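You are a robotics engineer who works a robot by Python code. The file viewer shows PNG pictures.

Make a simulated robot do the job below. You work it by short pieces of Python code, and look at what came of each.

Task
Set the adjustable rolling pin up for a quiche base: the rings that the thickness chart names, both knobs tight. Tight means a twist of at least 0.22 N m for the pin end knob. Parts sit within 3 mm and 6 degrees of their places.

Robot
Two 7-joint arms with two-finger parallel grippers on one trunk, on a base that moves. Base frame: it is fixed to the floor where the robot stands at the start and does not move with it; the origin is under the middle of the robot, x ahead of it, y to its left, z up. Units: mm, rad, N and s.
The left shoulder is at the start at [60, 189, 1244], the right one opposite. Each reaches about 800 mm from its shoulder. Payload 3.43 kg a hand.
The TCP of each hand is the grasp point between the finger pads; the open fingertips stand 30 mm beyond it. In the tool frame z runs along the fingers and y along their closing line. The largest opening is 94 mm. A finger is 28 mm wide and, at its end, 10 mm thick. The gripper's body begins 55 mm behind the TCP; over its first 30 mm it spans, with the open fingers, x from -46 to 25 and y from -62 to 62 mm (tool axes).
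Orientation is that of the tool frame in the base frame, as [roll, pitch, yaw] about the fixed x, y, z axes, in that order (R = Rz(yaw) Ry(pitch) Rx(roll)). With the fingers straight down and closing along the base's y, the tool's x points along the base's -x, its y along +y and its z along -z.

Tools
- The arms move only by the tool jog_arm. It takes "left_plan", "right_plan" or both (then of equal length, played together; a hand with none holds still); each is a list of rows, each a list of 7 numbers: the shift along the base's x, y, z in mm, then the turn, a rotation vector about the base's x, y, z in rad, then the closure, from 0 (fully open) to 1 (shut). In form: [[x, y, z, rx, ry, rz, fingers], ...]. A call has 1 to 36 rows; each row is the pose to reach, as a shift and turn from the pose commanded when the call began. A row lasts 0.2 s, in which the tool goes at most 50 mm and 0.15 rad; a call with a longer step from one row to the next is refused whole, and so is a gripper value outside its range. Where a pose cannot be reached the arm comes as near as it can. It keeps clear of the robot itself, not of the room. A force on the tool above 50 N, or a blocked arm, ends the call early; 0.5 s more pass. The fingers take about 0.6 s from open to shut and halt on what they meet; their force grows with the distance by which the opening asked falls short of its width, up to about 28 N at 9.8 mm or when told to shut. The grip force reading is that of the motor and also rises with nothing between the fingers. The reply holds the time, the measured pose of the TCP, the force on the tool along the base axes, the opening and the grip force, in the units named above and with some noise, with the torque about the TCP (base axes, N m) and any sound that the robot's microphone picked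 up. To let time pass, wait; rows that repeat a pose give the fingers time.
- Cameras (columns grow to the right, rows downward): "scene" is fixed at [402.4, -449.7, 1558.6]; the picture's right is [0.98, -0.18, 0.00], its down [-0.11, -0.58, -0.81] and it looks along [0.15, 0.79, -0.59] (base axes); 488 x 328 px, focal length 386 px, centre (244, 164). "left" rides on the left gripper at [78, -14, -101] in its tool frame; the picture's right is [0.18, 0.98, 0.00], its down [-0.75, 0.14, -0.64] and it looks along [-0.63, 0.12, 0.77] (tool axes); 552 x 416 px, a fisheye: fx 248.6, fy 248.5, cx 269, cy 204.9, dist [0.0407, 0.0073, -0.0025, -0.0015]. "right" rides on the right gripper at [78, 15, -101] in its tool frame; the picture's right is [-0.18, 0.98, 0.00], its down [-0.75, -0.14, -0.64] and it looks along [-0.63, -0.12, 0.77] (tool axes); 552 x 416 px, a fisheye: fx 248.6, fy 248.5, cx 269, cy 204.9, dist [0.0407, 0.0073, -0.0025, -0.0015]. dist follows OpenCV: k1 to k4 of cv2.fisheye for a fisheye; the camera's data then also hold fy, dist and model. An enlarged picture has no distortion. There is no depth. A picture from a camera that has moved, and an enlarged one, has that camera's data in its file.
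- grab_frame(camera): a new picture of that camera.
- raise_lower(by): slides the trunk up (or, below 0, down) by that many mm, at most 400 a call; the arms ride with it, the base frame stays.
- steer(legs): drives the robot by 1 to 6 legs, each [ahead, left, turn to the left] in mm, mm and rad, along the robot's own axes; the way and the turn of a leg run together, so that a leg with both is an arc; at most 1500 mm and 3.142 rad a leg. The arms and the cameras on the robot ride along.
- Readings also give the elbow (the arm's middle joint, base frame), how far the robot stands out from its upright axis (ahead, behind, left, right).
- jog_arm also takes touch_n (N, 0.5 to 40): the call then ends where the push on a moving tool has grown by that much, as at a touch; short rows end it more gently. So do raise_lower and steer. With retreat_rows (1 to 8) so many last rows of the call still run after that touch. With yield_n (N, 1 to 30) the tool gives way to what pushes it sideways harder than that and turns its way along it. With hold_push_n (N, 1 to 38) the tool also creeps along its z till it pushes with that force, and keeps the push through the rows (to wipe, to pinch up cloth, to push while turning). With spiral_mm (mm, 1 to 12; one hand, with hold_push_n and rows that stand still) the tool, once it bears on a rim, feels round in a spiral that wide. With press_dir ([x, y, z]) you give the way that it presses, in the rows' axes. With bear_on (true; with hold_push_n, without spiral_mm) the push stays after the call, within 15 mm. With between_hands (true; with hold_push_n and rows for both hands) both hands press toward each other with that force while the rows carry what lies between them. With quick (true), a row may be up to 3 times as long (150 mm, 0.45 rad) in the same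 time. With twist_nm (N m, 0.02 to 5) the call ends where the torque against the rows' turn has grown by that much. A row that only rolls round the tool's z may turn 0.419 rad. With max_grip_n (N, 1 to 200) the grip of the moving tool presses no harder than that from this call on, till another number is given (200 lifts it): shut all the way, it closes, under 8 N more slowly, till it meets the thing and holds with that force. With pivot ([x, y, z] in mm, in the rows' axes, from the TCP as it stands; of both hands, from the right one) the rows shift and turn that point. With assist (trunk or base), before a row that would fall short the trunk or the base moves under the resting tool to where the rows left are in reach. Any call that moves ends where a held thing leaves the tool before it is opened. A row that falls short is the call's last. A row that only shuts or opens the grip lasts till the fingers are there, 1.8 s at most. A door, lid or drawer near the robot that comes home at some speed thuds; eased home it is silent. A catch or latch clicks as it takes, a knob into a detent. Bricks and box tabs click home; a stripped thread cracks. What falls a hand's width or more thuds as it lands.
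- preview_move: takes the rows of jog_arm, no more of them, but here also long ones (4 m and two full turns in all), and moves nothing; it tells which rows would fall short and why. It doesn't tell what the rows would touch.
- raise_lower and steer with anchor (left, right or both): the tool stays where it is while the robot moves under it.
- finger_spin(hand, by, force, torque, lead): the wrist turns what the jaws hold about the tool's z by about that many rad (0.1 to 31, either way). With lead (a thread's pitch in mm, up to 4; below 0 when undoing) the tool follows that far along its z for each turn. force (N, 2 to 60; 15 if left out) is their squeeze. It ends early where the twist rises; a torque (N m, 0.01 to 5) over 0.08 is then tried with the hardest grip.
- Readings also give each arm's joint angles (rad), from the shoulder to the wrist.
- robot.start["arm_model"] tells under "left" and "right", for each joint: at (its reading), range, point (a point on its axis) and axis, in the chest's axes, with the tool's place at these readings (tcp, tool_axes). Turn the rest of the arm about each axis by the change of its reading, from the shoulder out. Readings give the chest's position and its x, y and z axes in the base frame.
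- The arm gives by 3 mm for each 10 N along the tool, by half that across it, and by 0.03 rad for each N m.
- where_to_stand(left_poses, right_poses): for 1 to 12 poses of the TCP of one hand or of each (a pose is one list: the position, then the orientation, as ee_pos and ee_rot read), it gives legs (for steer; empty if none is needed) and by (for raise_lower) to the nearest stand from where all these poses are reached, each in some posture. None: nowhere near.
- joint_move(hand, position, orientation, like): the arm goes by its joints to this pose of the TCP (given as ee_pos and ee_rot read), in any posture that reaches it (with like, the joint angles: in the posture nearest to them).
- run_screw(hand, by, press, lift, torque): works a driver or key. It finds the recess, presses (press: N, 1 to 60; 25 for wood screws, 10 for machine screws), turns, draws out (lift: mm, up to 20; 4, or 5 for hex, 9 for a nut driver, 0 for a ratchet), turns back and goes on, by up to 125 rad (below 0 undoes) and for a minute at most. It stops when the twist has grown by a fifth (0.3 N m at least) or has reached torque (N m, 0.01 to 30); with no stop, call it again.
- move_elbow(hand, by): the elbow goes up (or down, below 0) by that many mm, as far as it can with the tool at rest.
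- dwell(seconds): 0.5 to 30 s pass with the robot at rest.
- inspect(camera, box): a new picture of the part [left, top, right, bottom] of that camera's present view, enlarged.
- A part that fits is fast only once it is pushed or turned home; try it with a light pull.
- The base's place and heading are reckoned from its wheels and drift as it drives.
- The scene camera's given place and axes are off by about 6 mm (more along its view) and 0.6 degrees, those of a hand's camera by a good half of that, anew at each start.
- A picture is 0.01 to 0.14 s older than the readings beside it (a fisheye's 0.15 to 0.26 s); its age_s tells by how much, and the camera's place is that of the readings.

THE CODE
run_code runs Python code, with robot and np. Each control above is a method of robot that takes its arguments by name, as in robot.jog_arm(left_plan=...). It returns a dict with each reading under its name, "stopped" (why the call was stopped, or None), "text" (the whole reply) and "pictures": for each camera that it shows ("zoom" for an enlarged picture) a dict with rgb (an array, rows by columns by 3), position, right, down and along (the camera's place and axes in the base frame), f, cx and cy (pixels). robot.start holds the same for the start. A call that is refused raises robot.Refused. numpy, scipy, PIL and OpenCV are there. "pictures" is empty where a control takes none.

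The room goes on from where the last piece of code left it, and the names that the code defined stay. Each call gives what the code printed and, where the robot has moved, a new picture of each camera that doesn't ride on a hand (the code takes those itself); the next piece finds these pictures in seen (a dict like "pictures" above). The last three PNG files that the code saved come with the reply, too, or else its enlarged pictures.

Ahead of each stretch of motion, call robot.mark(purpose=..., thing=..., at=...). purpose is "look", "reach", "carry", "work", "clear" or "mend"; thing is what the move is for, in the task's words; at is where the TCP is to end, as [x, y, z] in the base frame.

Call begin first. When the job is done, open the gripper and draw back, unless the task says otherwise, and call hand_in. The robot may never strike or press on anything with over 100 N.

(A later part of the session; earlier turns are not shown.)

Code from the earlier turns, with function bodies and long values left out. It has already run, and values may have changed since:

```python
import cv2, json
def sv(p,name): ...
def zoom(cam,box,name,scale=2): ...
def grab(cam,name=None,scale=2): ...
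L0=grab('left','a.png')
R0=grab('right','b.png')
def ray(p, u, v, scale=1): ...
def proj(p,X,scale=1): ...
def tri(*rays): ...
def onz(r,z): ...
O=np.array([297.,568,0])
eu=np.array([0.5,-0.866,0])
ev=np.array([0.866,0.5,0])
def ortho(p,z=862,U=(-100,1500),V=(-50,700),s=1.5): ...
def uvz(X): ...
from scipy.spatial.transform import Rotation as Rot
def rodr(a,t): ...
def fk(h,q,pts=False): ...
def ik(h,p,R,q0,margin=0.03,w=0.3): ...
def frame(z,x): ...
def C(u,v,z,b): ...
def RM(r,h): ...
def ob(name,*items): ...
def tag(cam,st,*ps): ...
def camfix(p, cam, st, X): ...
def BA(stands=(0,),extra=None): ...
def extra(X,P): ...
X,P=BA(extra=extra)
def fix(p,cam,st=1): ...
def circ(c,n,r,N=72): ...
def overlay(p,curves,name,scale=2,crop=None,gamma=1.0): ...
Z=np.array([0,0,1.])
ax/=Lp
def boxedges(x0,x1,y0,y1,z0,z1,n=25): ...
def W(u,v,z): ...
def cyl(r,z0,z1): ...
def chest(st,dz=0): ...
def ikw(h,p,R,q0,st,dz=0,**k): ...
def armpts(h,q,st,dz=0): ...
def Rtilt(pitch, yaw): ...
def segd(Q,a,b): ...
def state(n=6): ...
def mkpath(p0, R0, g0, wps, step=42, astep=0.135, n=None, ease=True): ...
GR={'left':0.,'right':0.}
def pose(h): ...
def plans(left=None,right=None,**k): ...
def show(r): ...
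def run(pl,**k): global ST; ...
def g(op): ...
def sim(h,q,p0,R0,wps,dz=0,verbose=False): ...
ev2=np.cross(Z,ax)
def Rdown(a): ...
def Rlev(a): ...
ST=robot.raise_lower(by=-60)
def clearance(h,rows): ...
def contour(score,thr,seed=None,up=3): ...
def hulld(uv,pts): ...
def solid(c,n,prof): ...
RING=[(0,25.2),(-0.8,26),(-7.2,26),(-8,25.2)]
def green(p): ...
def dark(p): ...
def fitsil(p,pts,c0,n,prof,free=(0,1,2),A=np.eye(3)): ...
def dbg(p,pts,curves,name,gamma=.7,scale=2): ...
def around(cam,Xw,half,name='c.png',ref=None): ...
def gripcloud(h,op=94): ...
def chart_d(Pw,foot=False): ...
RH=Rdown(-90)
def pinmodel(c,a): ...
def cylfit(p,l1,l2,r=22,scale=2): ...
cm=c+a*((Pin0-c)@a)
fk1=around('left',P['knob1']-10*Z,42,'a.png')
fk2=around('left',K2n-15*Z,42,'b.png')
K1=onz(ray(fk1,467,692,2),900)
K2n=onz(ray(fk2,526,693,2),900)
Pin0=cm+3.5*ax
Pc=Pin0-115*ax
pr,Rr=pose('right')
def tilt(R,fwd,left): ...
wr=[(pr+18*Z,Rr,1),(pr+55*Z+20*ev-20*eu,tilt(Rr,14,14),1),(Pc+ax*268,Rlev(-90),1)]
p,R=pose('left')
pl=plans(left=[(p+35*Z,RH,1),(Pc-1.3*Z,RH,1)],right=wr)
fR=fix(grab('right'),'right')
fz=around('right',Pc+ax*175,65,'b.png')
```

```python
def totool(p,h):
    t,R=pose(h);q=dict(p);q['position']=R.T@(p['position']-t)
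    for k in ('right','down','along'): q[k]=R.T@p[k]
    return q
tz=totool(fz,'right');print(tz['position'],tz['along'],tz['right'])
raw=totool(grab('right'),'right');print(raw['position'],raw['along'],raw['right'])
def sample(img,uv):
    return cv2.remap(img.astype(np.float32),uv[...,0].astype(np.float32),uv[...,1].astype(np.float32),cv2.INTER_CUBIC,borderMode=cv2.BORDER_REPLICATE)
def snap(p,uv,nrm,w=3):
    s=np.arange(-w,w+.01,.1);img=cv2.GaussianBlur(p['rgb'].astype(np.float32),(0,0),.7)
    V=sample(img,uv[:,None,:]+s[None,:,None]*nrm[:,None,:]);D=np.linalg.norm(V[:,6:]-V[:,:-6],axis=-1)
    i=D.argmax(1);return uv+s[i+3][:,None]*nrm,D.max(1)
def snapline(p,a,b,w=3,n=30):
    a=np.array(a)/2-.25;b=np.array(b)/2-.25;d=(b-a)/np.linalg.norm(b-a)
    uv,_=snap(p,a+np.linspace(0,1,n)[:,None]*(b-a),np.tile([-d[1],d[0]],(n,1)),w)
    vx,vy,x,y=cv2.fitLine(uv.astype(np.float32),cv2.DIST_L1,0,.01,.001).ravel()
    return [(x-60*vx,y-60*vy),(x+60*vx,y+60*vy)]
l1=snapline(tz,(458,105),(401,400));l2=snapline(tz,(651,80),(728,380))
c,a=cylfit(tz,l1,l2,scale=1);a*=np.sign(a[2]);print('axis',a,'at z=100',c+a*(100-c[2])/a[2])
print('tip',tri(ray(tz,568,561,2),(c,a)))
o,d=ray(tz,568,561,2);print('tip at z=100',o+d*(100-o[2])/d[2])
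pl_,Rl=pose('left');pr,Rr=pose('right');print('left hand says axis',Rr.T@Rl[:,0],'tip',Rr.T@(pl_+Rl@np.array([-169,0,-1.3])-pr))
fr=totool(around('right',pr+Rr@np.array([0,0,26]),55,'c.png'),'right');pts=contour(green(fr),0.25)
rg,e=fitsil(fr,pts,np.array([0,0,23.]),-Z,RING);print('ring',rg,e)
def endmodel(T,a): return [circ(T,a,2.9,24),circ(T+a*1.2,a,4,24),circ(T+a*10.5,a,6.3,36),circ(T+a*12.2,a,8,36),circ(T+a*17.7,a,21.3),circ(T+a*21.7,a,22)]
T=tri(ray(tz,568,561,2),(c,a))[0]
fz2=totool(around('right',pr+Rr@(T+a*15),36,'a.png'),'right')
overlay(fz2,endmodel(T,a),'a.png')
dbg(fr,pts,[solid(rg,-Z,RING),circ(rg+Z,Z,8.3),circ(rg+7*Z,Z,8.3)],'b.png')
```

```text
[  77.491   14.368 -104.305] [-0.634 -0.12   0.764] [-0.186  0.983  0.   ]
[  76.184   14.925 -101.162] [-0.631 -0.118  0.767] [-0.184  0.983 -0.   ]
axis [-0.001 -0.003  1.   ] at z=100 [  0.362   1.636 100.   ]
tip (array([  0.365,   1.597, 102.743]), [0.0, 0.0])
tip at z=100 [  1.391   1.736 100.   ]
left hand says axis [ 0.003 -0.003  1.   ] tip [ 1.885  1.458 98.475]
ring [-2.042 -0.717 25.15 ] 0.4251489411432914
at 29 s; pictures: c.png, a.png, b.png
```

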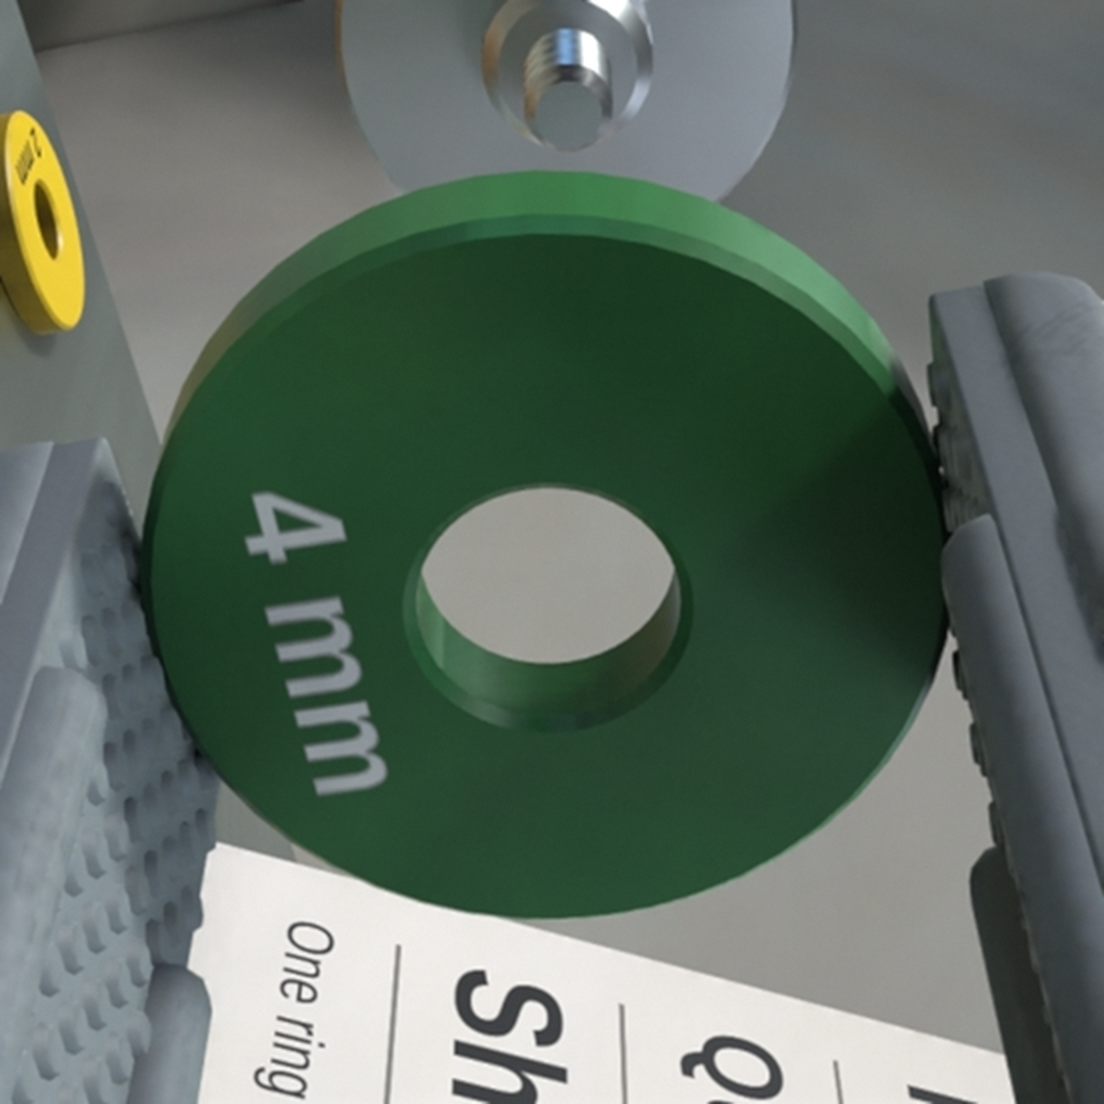

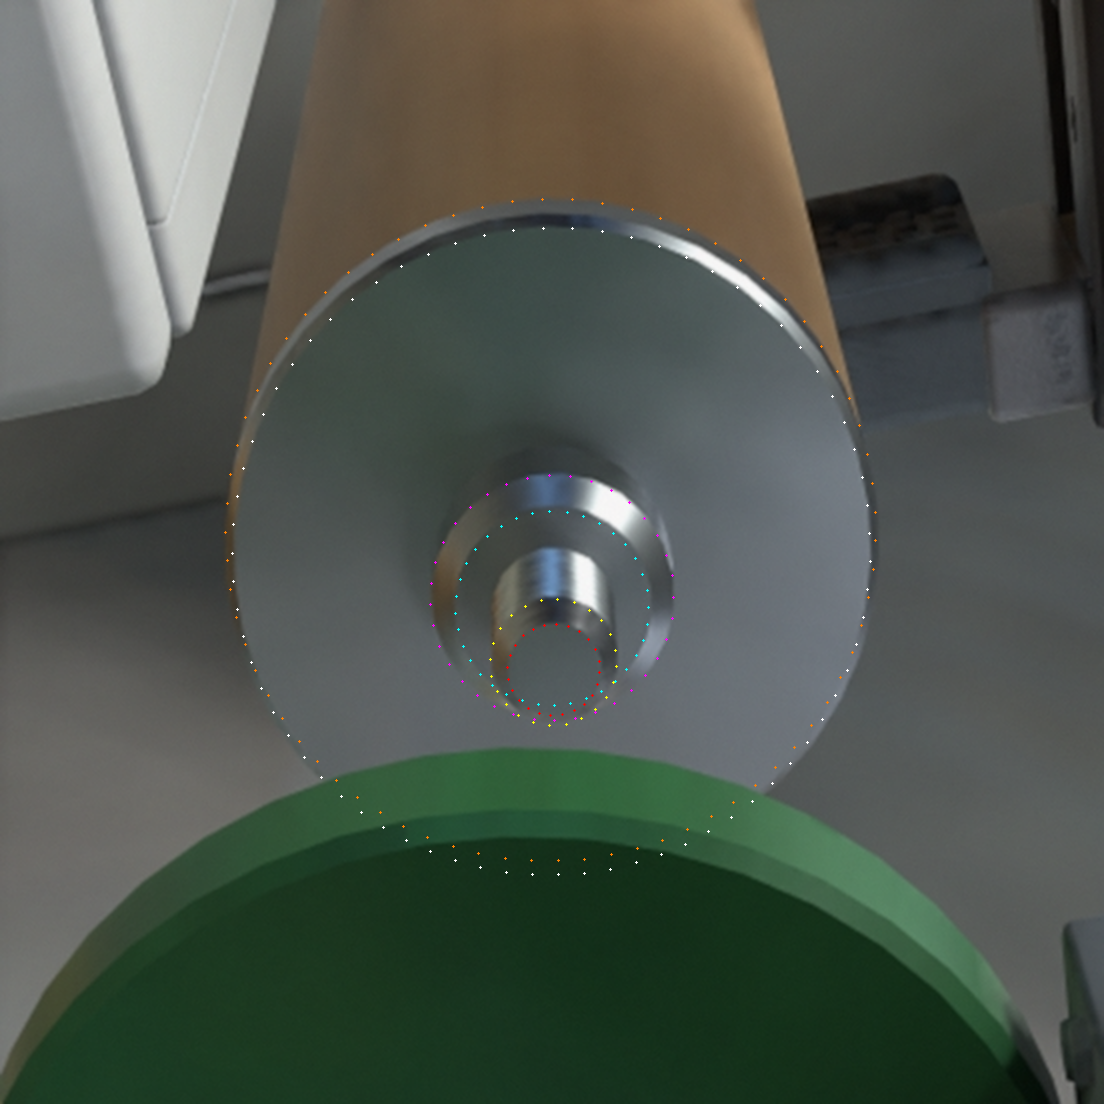

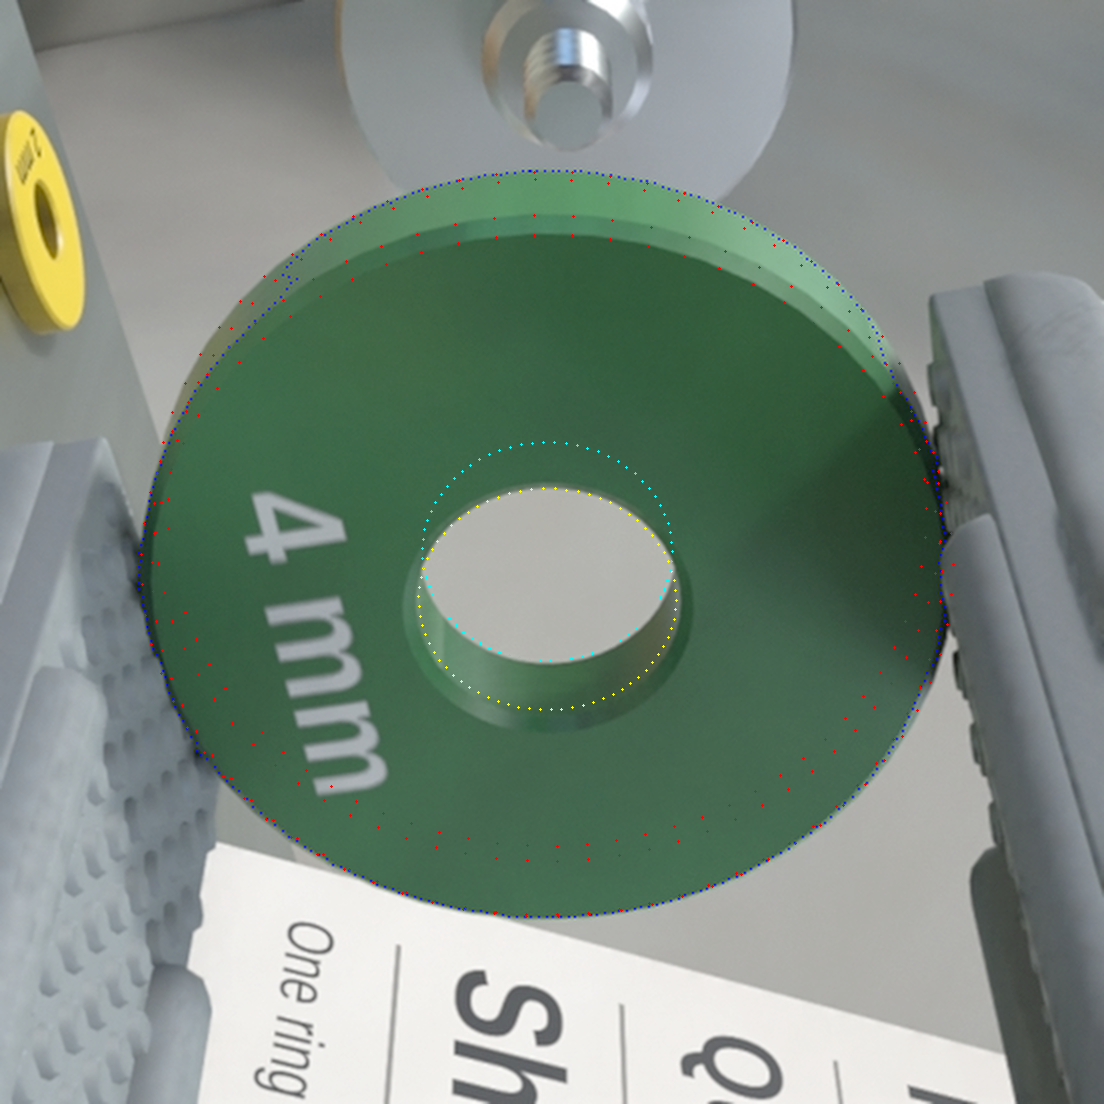

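```python
CAMT={'right':dict(position=np.array([77.6,14.6,-101.3]),right=np.array([-.1838,.983,0]),along=np.array([-.6309,-.118,.7668])),
      'left':dict(position=np.array([77.6,-14.4,-101.3]),right=np.array([.1838,.983,0]),along=np.array([-.6309,.118,.7668]))}
for v in CAMT.values(): v['down']=np.cross(v['along'],v['right'])
def tcam(p,h):
    q=dict(p);q.update(CAMT[h]);return fix(q,h)
def tzoom(h,Xt,half,name='c.png'):
    u,v=proj(tcam(R0 if h=='right' else L0,h),np.array(Xt,float))
    return tcam(zoom(h,[float(u-half),float(max(0,v-half)),float(u+half),float(v+half)],name),h)
def tmove(h,d,g_=None,**k):
    p,R=pose(h);return plans(**{h:[(p+R@np.array(x,float),R,GR[h] if g_ is None else g_) for x in d]},**k)
robot.mark(purpose='carry',thing='first 4 mm ring onto the pin end',at=(pr+Rr@np.array([2.5,2.3,87.3])).round(1).tolist())
run(tmove('right',[[2.6,2.3,50],[2.6,2.3,75]],step=28))
fr=tzoom('right',[0,0,30],60,'a.png')
```

```text
stopped: None t 30.8 []
  left [457.1, 427.7, 1014.7] uvz [ 201.5   68.5 1014.7] rot [3.14, 0.005, 2.065] F [-0.3, -0.3, -3.6] T [-0.03, 0.02, 0.0] open 48.3 grip 28.0 q [-0.044, 0.195, 0.67, 2.152, 0.04, 0.12, -1.59]
  right [547.9, 258.5, 1019.1] uvz [ 393.5   62.5 1019.1] rot [1.575, -0.002, -2.65] F [-0.5, -1.5, -0.5] T [-0.01, -0.04, 0.01] open 50.9 grip 27.9 q [0.133, 1.175, 0.361, 2.0, -1.667, -1.525, 1.18]
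at 31 s; pictures: scene, a.png
```

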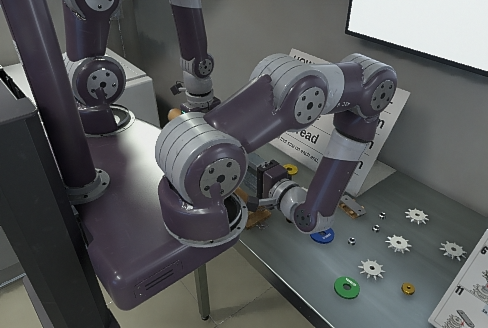

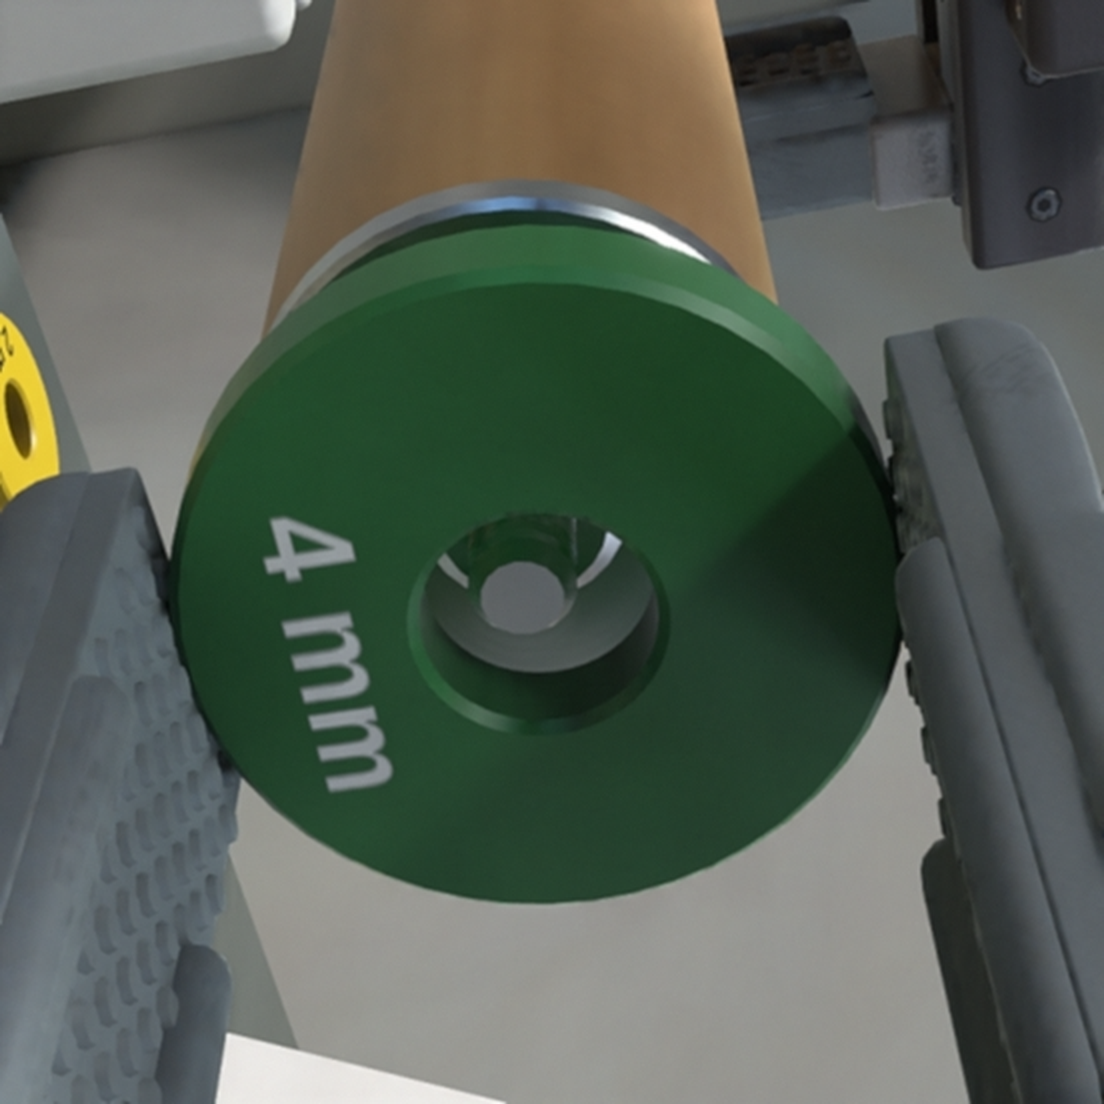

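```python
l1=snapline(fr,(333,5),(265,325));l2=snapline(fr,(717,5),(775,290))
c,a=cylfit(fr,l1,l2,scale=1);a*=np.sign(a[2]);T=tri(ray(fr,522,597,2),(c,a))[0]
rg,e=fitsil(fr,contour(green(fr),0.25),np.array([0,0,23.]),-Z,RING);print('axis',a,'tip',T,'ring',rg,e)
d=T+a*17.7-(rg+8*Z);print('to seat',d)
if np.hypot(d[0],d[1])<3:
    p,R=pose('right');pre=p
    robot.mark(purpose='work',thing='first 4 mm ring, push home',at=(p+R@d).round(1).tolist())
    rows=[list(map(float,R@np.array([d[0],d[1],z])))+[0,0,0,1] for z in np.r_[1.5,np.arange(3,d[2]+7,2)]]
    run({'right_plan':rows},touch_n=6);print('went',R.T@(pose('right')[0]-p))
    fr=tzoom('right',[0,0,30],60,'a.png')
```

```text
axis [ 0.006 -0.001  1.   ] tip [-0.432 -2.242 28.794] ring [-0.911 -1.241 25.451] 0.8396498074840153
to seat [ 0.581 -1.026 13.043]
stopped: stopped in row 10 (right hand): the force on the tool changed by as much as was asked; the commanded pose now lies on the row's line, as far along as the tool got t 33.3 []
  left [456.1, 428.6, 1013.9] uvz [ 200.3   68.1 1013.9] rot [3.14, 0.005, 2.065] F [-0.3, 1.2, -3.4] T [-0.04, 0.0, -0.01] open 48.3 grip 28.0 q [-0.038, 0.194, 0.672, 2.152, 0.04, 0.12, -1.595]
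  right [540.7, 270.8, 1018.3] uvz [ 379.2   62.4 1018.3] rot [1.573, -0.004, -2.646] F [0.6, -0.7, -0.5] T [-0.03, -0.02, -0.01] open 50.9 grip 27.5 q [0.07, 1.178, 0.365, 1.995, -1.613, -1.552, 1.176]
went [ 0.54  -0.741 14.245]
at 33 s; pictures: scene, a.png
```

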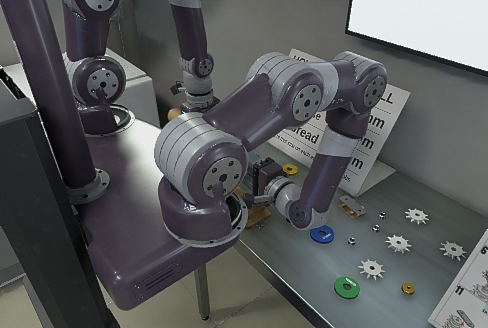

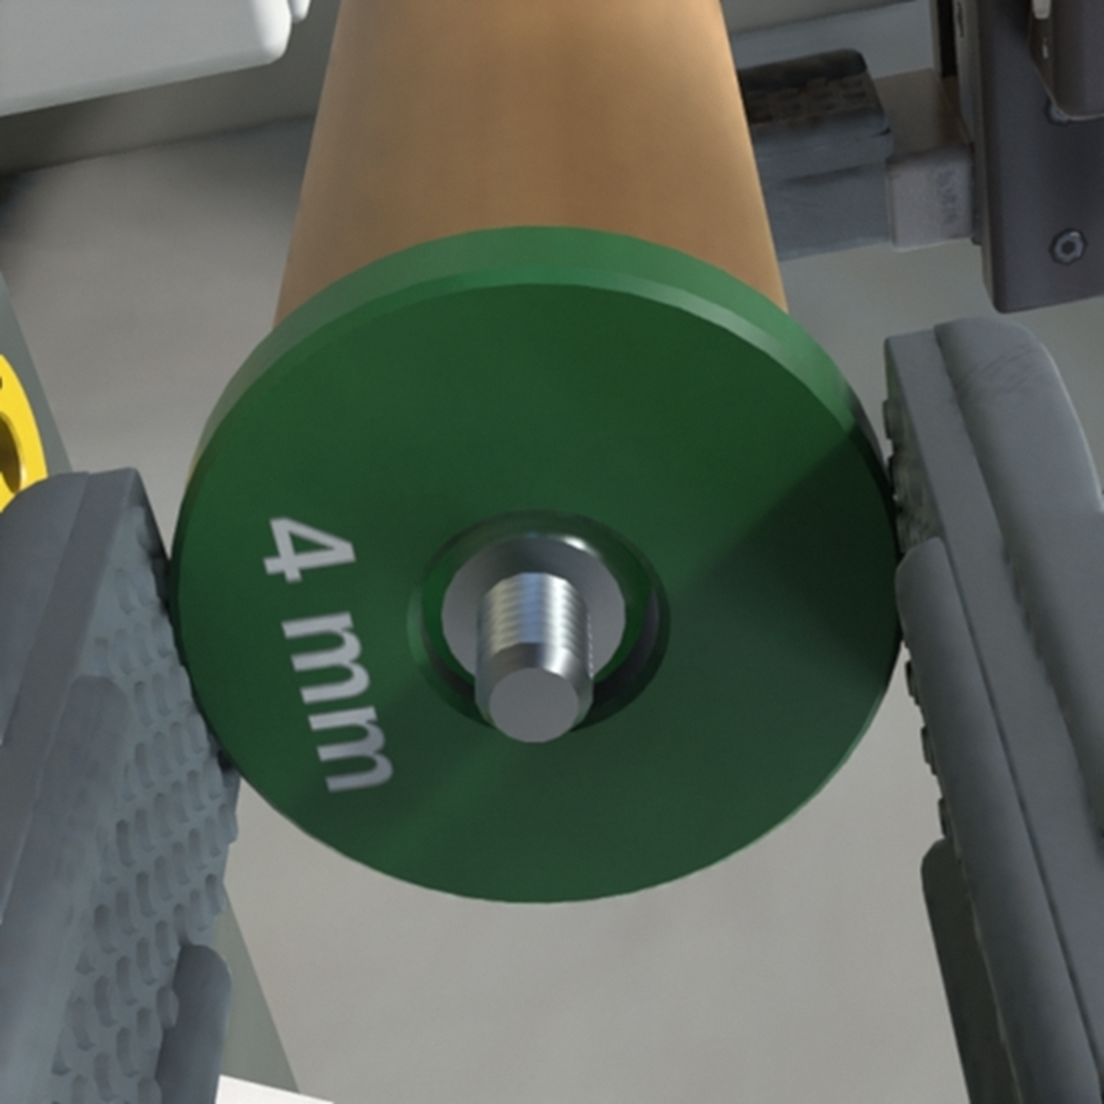

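```python
l1=snapline(fr,(340,5),(276,315));l2=snapline(fr,(721,5),(785,300))
c,a=cylfit(fr,l1,l2,scale=1);a*=np.sign(a[2]);T=tri(ray(fr,533,704,2),(c,a))[0]
rg,e=fitsil(fr,contour(green(fr),0.25),np.array([0,0,23.]),-Z,RING);print('axis',a,'tip',T,'ring',rg,e,'gap',T+a*17.7-(rg+8*Z))
print('tip on ring axis',tri(ray(fr,533,704,2),(rg,a)))
pSeat,RSeat=pose('right');pHold,RHold=pose('left')
robot.mark(purpose='clear',thing='first 4 mm ring',at=(pSeat+ax*50).round(1).tolist())
run({'right_plan':[[0,0,0,0,0,0,g(70)]]})
fr=tzoom('right',[0,0,30],60,'a.png')
rg2,e=fitsil(fr,contour(green(fr),0.25),np.array([0,0,23.]),-Z,RING);print(rg2,e)
fl=tzoom('left',[30,0,0],105,'b.png')
```

```text
axis [ 0.003 -0.004  1.   ] tip [-0.545 -1.394 15.048] ring [-1.008 -1.21  25.621] 0.4215287765426723 gap [ 0.522 -0.263 -0.873]
tip on ring axis (array([-1.01 , -1.33 , 15.707]), [0.2, 0.2])
stopped: None t 34.4 []
  left [456.1, 428.7, 1013.8] uvz [ 200.2   68.1 1013.8] rot [-3.142, 0.003, 2.065] F [0.6, -0.2, -4.2] T [0.05, -0.01, 0.02] open 48.3 grip 28.3 q [-0.038, 0.195, 0.67, 2.152, 0.035, 0.119, -1.59]
  right [541.1, 270.1, 1017.9] uvz [ 380.    62.4 1017.9] rot [1.574, -0.003, -2.645] F [0.2, -0.1, 0.0] T [-0.01, 0.02, 0.01] open 69.7 grip 0.0 q [0.073, 1.18, 0.365, 1.993, -1.614, -1.55, 1.178]
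[-0.674 -1.394 26.079] 0.23494695268047394
at 34 s; pictures: scene, a.png, b.png
```

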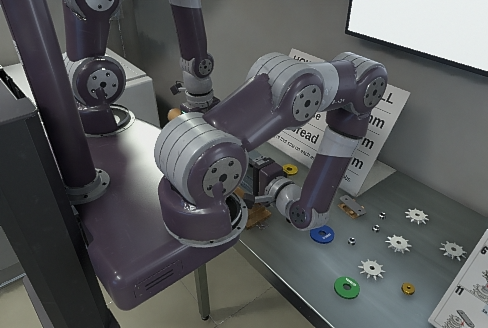

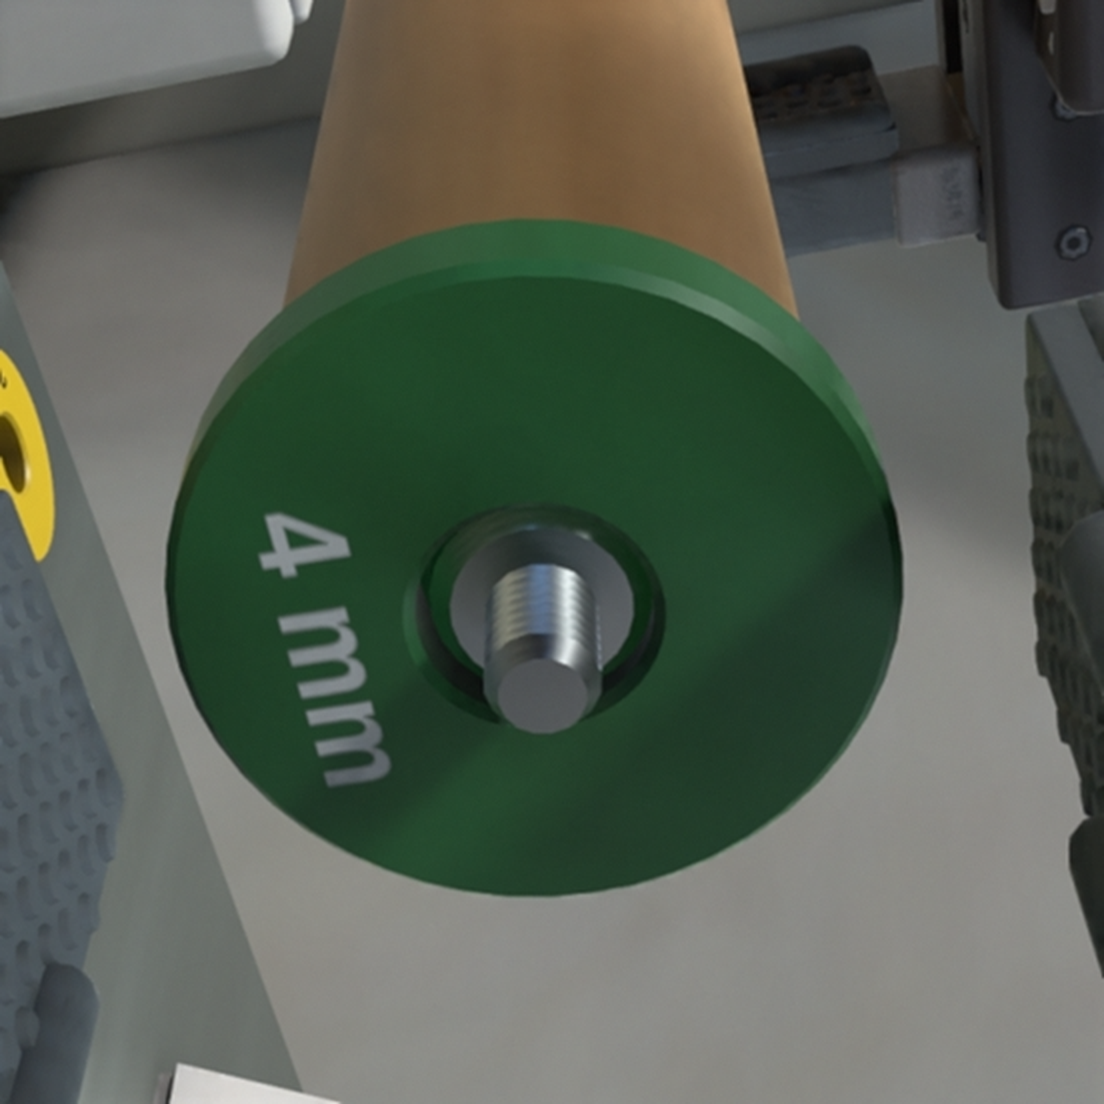

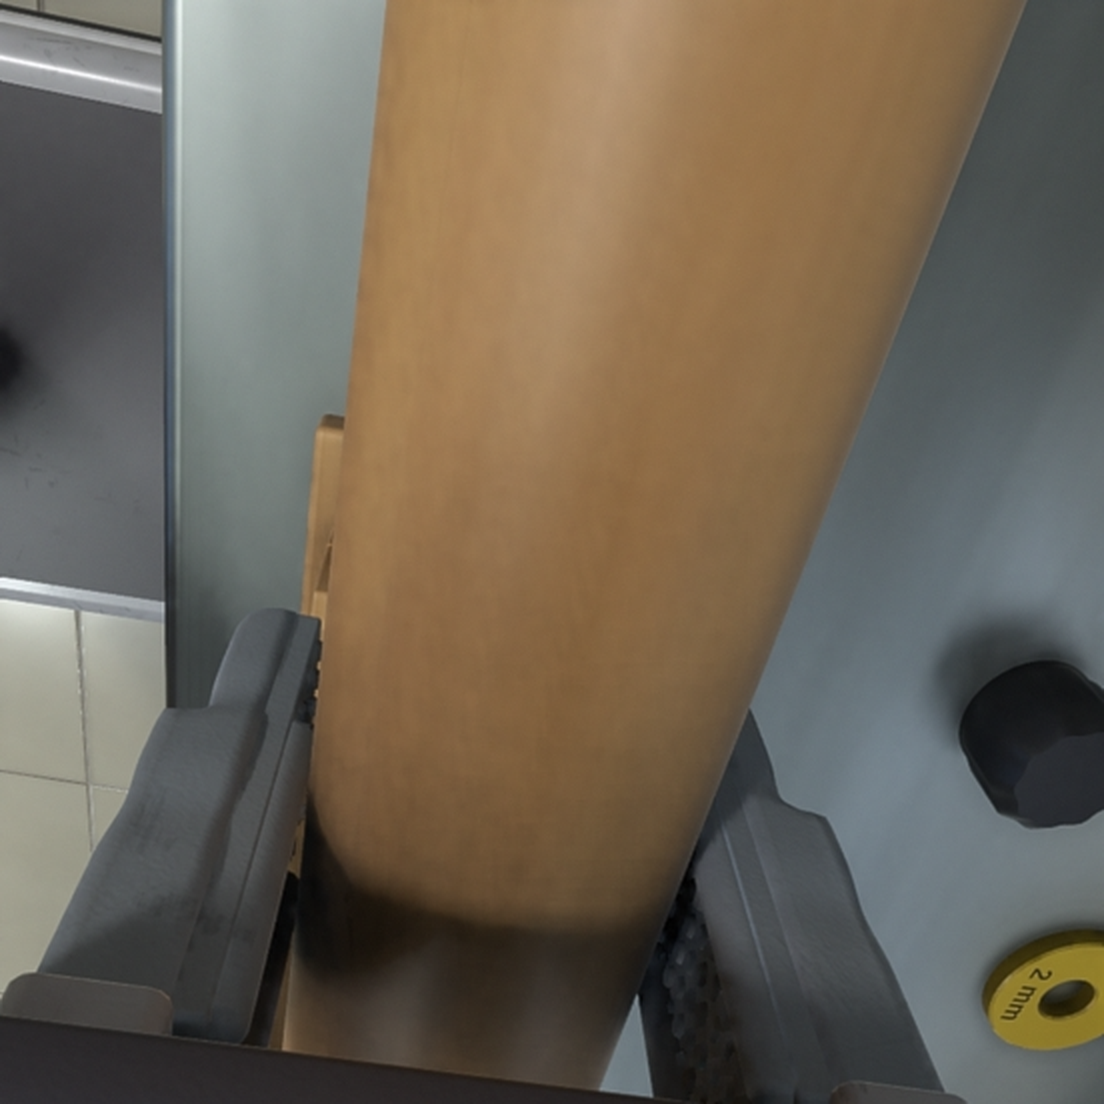

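```python
l1=snapline(fl,(385,5),(325,600));l2=snapline(fl,(1022,5),(757,690));c,a=cylfit(fl,l1,l2,scale=1);a*=np.sign(a[0]);print('pin in left hand',a,c-a*c[0]/a[0])
def fliprows(total,n,lead=0,shift=(0,0,0)):
    w=np.ones(n);w[:3]=[.25,.55,.85];w[-3:]=[.85,.55,.25];s=np.cumsum(w)/w.sum()
    return [[0,0,0,0,0,0,1.]]*lead+[[float(shift[0]*x),float(shift[1]*x),float(shift[2]*x),0,0,float(total*x),1.] for x in s]
G2=np.array([706.7,2.2,876.5]);pg2=np.r_[G2[:2],900.3]
p,R=pose('right')
robot.mark(purpose='reach',thing='second 4 mm ring (right hand); the left turns the pin end for end',at=pg2.round(1).tolist())
run(tmove('right',[[0,0,-45]],step=30,ease=False))
fr=tzoom('right',[0,0,75],45,'b.png')
p,R=pose('right')
wr=[(pg2+105*Z+20*ev-70*eu,tilt(Rdown(0),16,25),g(70)),(pg2+35*Z,Rdown(0),g(70),1.3)]
sim('right',np.array(ST['right_joint angles']),p,R,wr)
pl={'left_plan':fliprows(np.pi-1e-3,27),'right_plan':mkpath(p,R,GR['right'],wr,n=27)}
tx=robot.preview_move(**pl)['text'];print(tx)
if 'short' not in tx:
    run(pl)
    grab('right','a.png')
    fr=tzoom('right',[0,0,60],50,'c.png');rg,e=fitsil(fr,contour(green(fr),0.25),np.array([0,0,60.]),-Z,RING);print(rg,e)
```

```text
pin in left hand [ 1.     0.002 -0.003] [0.    0.741 0.21 ]
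stopped: None t 35.3 []
  left [456.3, 428.2, 1013.9] uvz [ 200.7   68.1 1013.9] rot [3.14, 0.003, 2.065] F [-0.5, -0.4, -4.0] T [0.02, -0.01, 0.01] open 48.3 grip 28.0 q [-0.038, 0.195, 0.67, 2.152, 0.033, 0.12, -1.588]
  right [562.9, 229.9, 1016.1] uvz [ 425.7   61.2 1016.1] rot [1.573, -0.005, -2.646] F [0.6, -0.1, 0.5] T [-0.01, 0.0, -0.03] open 69.7 grip 0.1 q [0.264, 1.18, 0.358, 1.977, -1.794, -1.482, 1.21]
right end q [ 0.47  0.56  0.64  1.94 -1.38  0.    0.94] worst 0.2 jump 0.06
every row is in reach
stopped: None t 41.2 []
  left [456.6, 427.9, 1014.0] uvz [ 201.1   68.2 1014. ] rot [3.136, 0.011, -1.079] F [0.0, 0.4, -3.4] T [0.0, -0.02, -0.06] open 48.3 grip 28.2 q [-0.049, 0.169, 0.709, 2.121, -0.063, 0.148, 1.656]
  right [705.5, 3.0, 935.7] uvz [693.5  71.3 935.7] rot [3.136, 0.001, -2.64] F [0.7, -0.3, 0.4] T [-0.04, -0.03, 0.0] open 69.7 grip 0.1 q [0.473, 0.56, 0.634, 1.948, -1.361, -0.005, 0.908]
[-0.696 -2.063 60.735] 0.2994131738257977
at 41 s; pictures: scene, b.png, a.png, c.png
```

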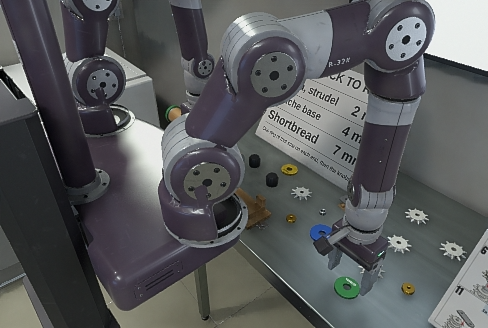

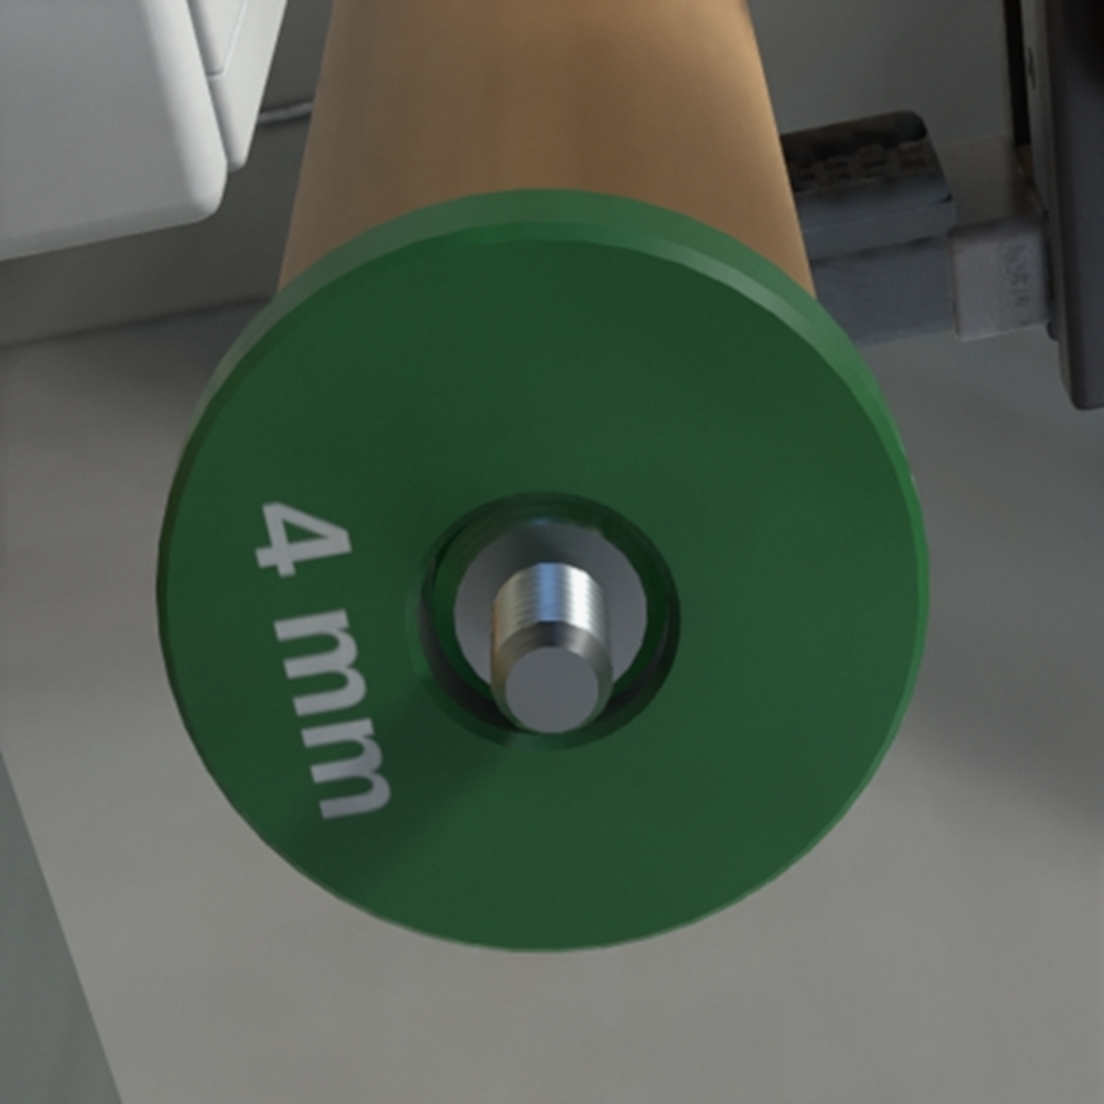

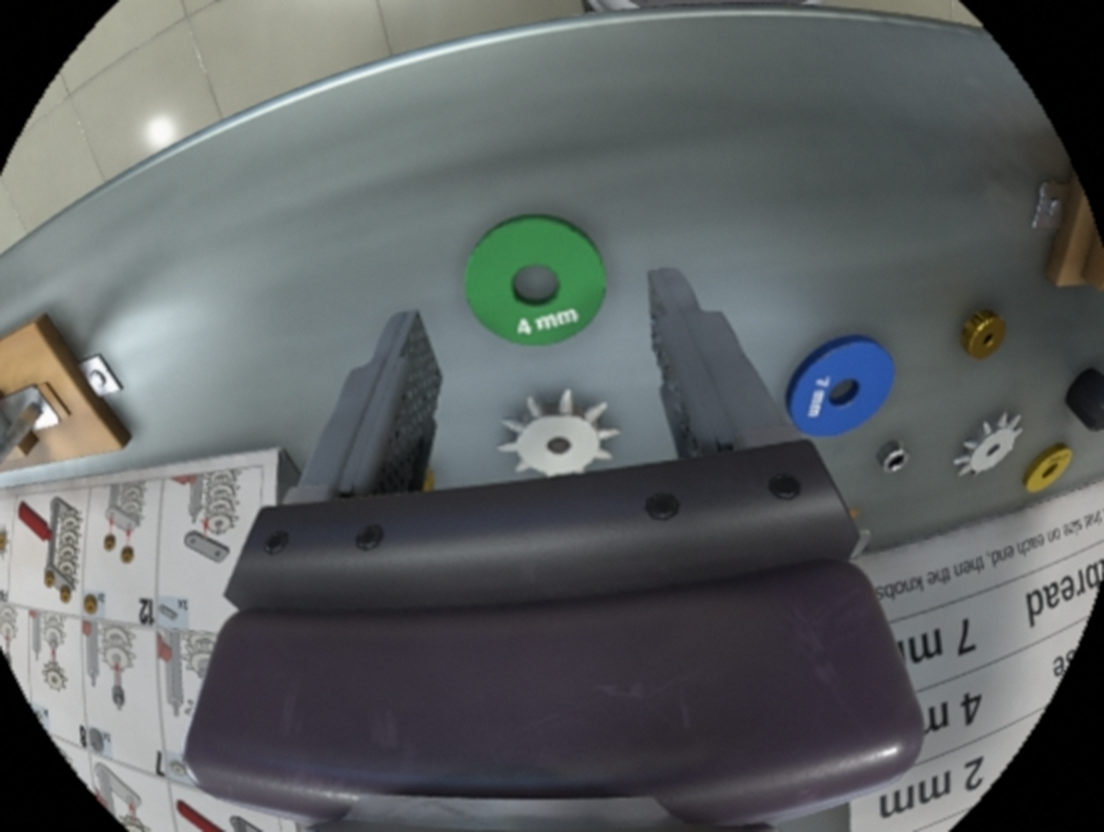

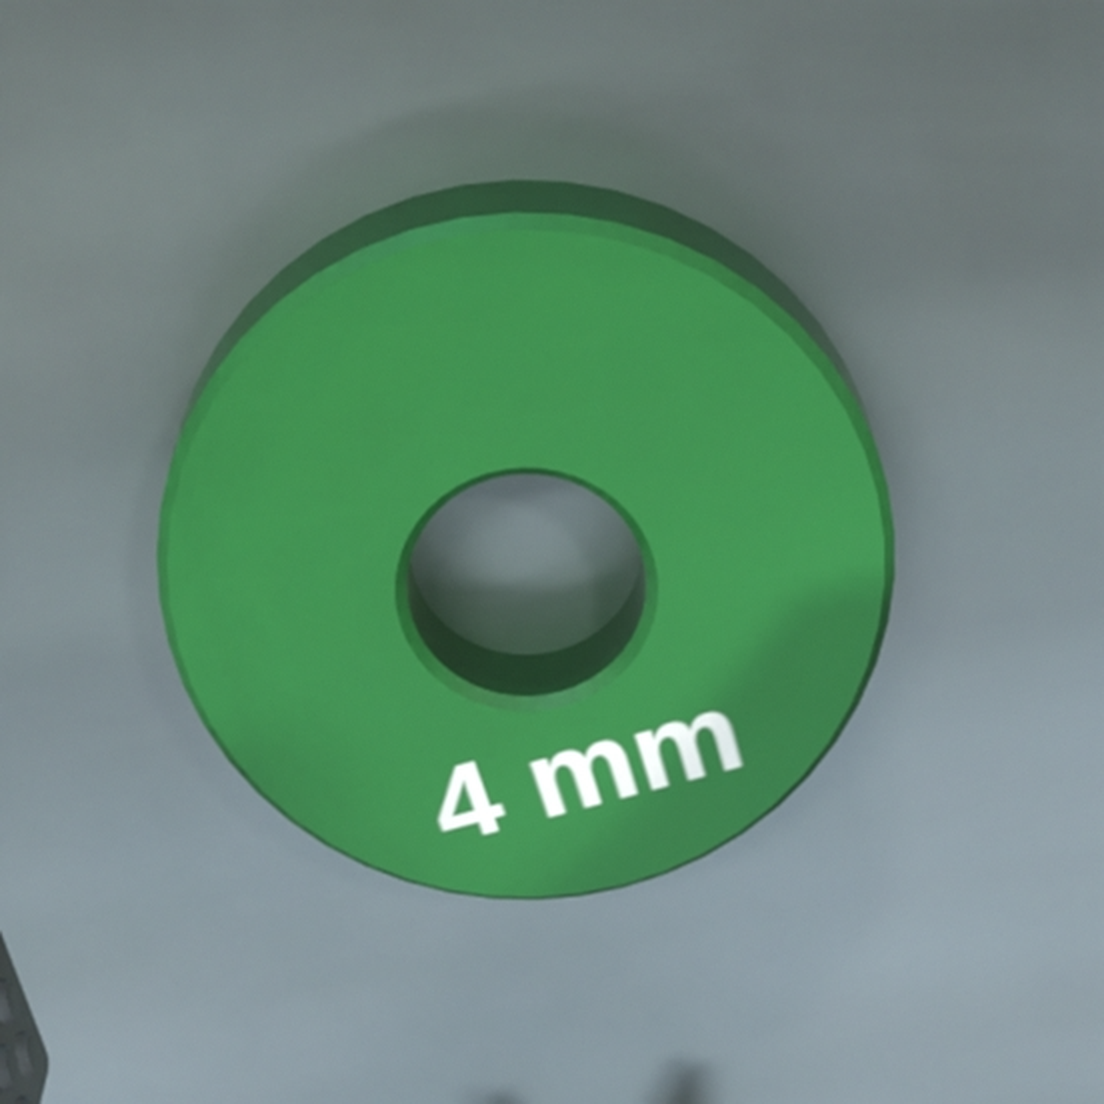

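```python
p,R=pose('right')
pl=plans(right=[(p+R@np.array([-0.4,-0.8,35.2]),Rdown(0),GR['right'])],step=18);pl['right_plan'].append(pl['right_plan'][-1][:6]+[1.0]);r=run(pl)
if 49<r['right_opening']<53:
    pr,Rr=pose('right')
    robot.mark(purpose='carry',thing='second 4 mm ring onto the pin end',at=pSeat.round(1).tolist())
    wr=[(pr+18*Z,Rr,1),(pr+60*Z+12*ev-45*eu,tilt(Rr,8,20),1),(pSeat+ax*80-2*Z,Rlev(-90),1)]
    sim('right',np.array(ST['right_joint angles']),pr,Rr,wr)
    pl=plans(right=wr);tx=robot.preview_move(**pl)['text'];print(tx)
    if 'short' not in tx:
        run(pl)
        fz=tzoom('right',[0,0,85],65,'a.png')
        fr=tzoom('right',[0,0,30],60,'b.png');rg,e=fitsil(fr,contour(green(fr),0.25),np.array([0,0,25.]),-Z,RING);print(rg,e)
        zA=zoom('scene',[135,86,216,140],'c.png')
```

```text
stopped: None t 43.1 []
  left [456.6, 428.0, 1013.9] uvz [ 201.    68.2 1013.9] rot [3.136, 0.01, -1.081] F [-0.4, 0.0, -4.7] T [-0.02, -0.02, 0.02] open 48.3 grip 28.1 q [-0.049, 0.171, 0.709, 2.119, -0.061, 0.148, 1.653]
  right [706.6, 4.3, 900.5] uvz [693.   72.9 900.5] rot [-3.135, -0.004, -2.65] F [-0.3, -0.1, 1.9] T [-0.01, -0.03, -0.01] open 50.4 grip 28.4 q [0.464, 0.548, 0.864, 1.726, -1.339, 0.007, 0.902]
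right end q [ 0.39  1.21  0.3   1.98 -1.92 -1.45  1.25] worst 0.4 jump 0.11
every row is in reach
stopped: None t 46.9 []
  left [456.7, 428.1, 1013.9] uvz [ 201.    68.4 1013.9] rot [3.136, 0.01, -1.081] F [0.4, 1.1, -3.1] T [-0.04, 0.03, 0.01] open 48.3 grip 27.8 q [-0.049, 0.169, 0.709, 2.121, -0.063, 0.147, 1.655]
  right [579.5, 198.3, 1017.6] uvz [ 461.4   59.8 1017.6] rot [1.567, -0.001, -2.645] F [-0.1, -0.2, 0.6] T [0.0, -0.01, -0.01] open 50.6 grip 28.5 q [0.403, 1.246, 0.225, 2.023, -1.93, -1.445, 1.241]
[-0.46  -1.111 26.361] 0.47274932585037277
at 47 s; pictures: scene, a.png, b.png, c.png
```

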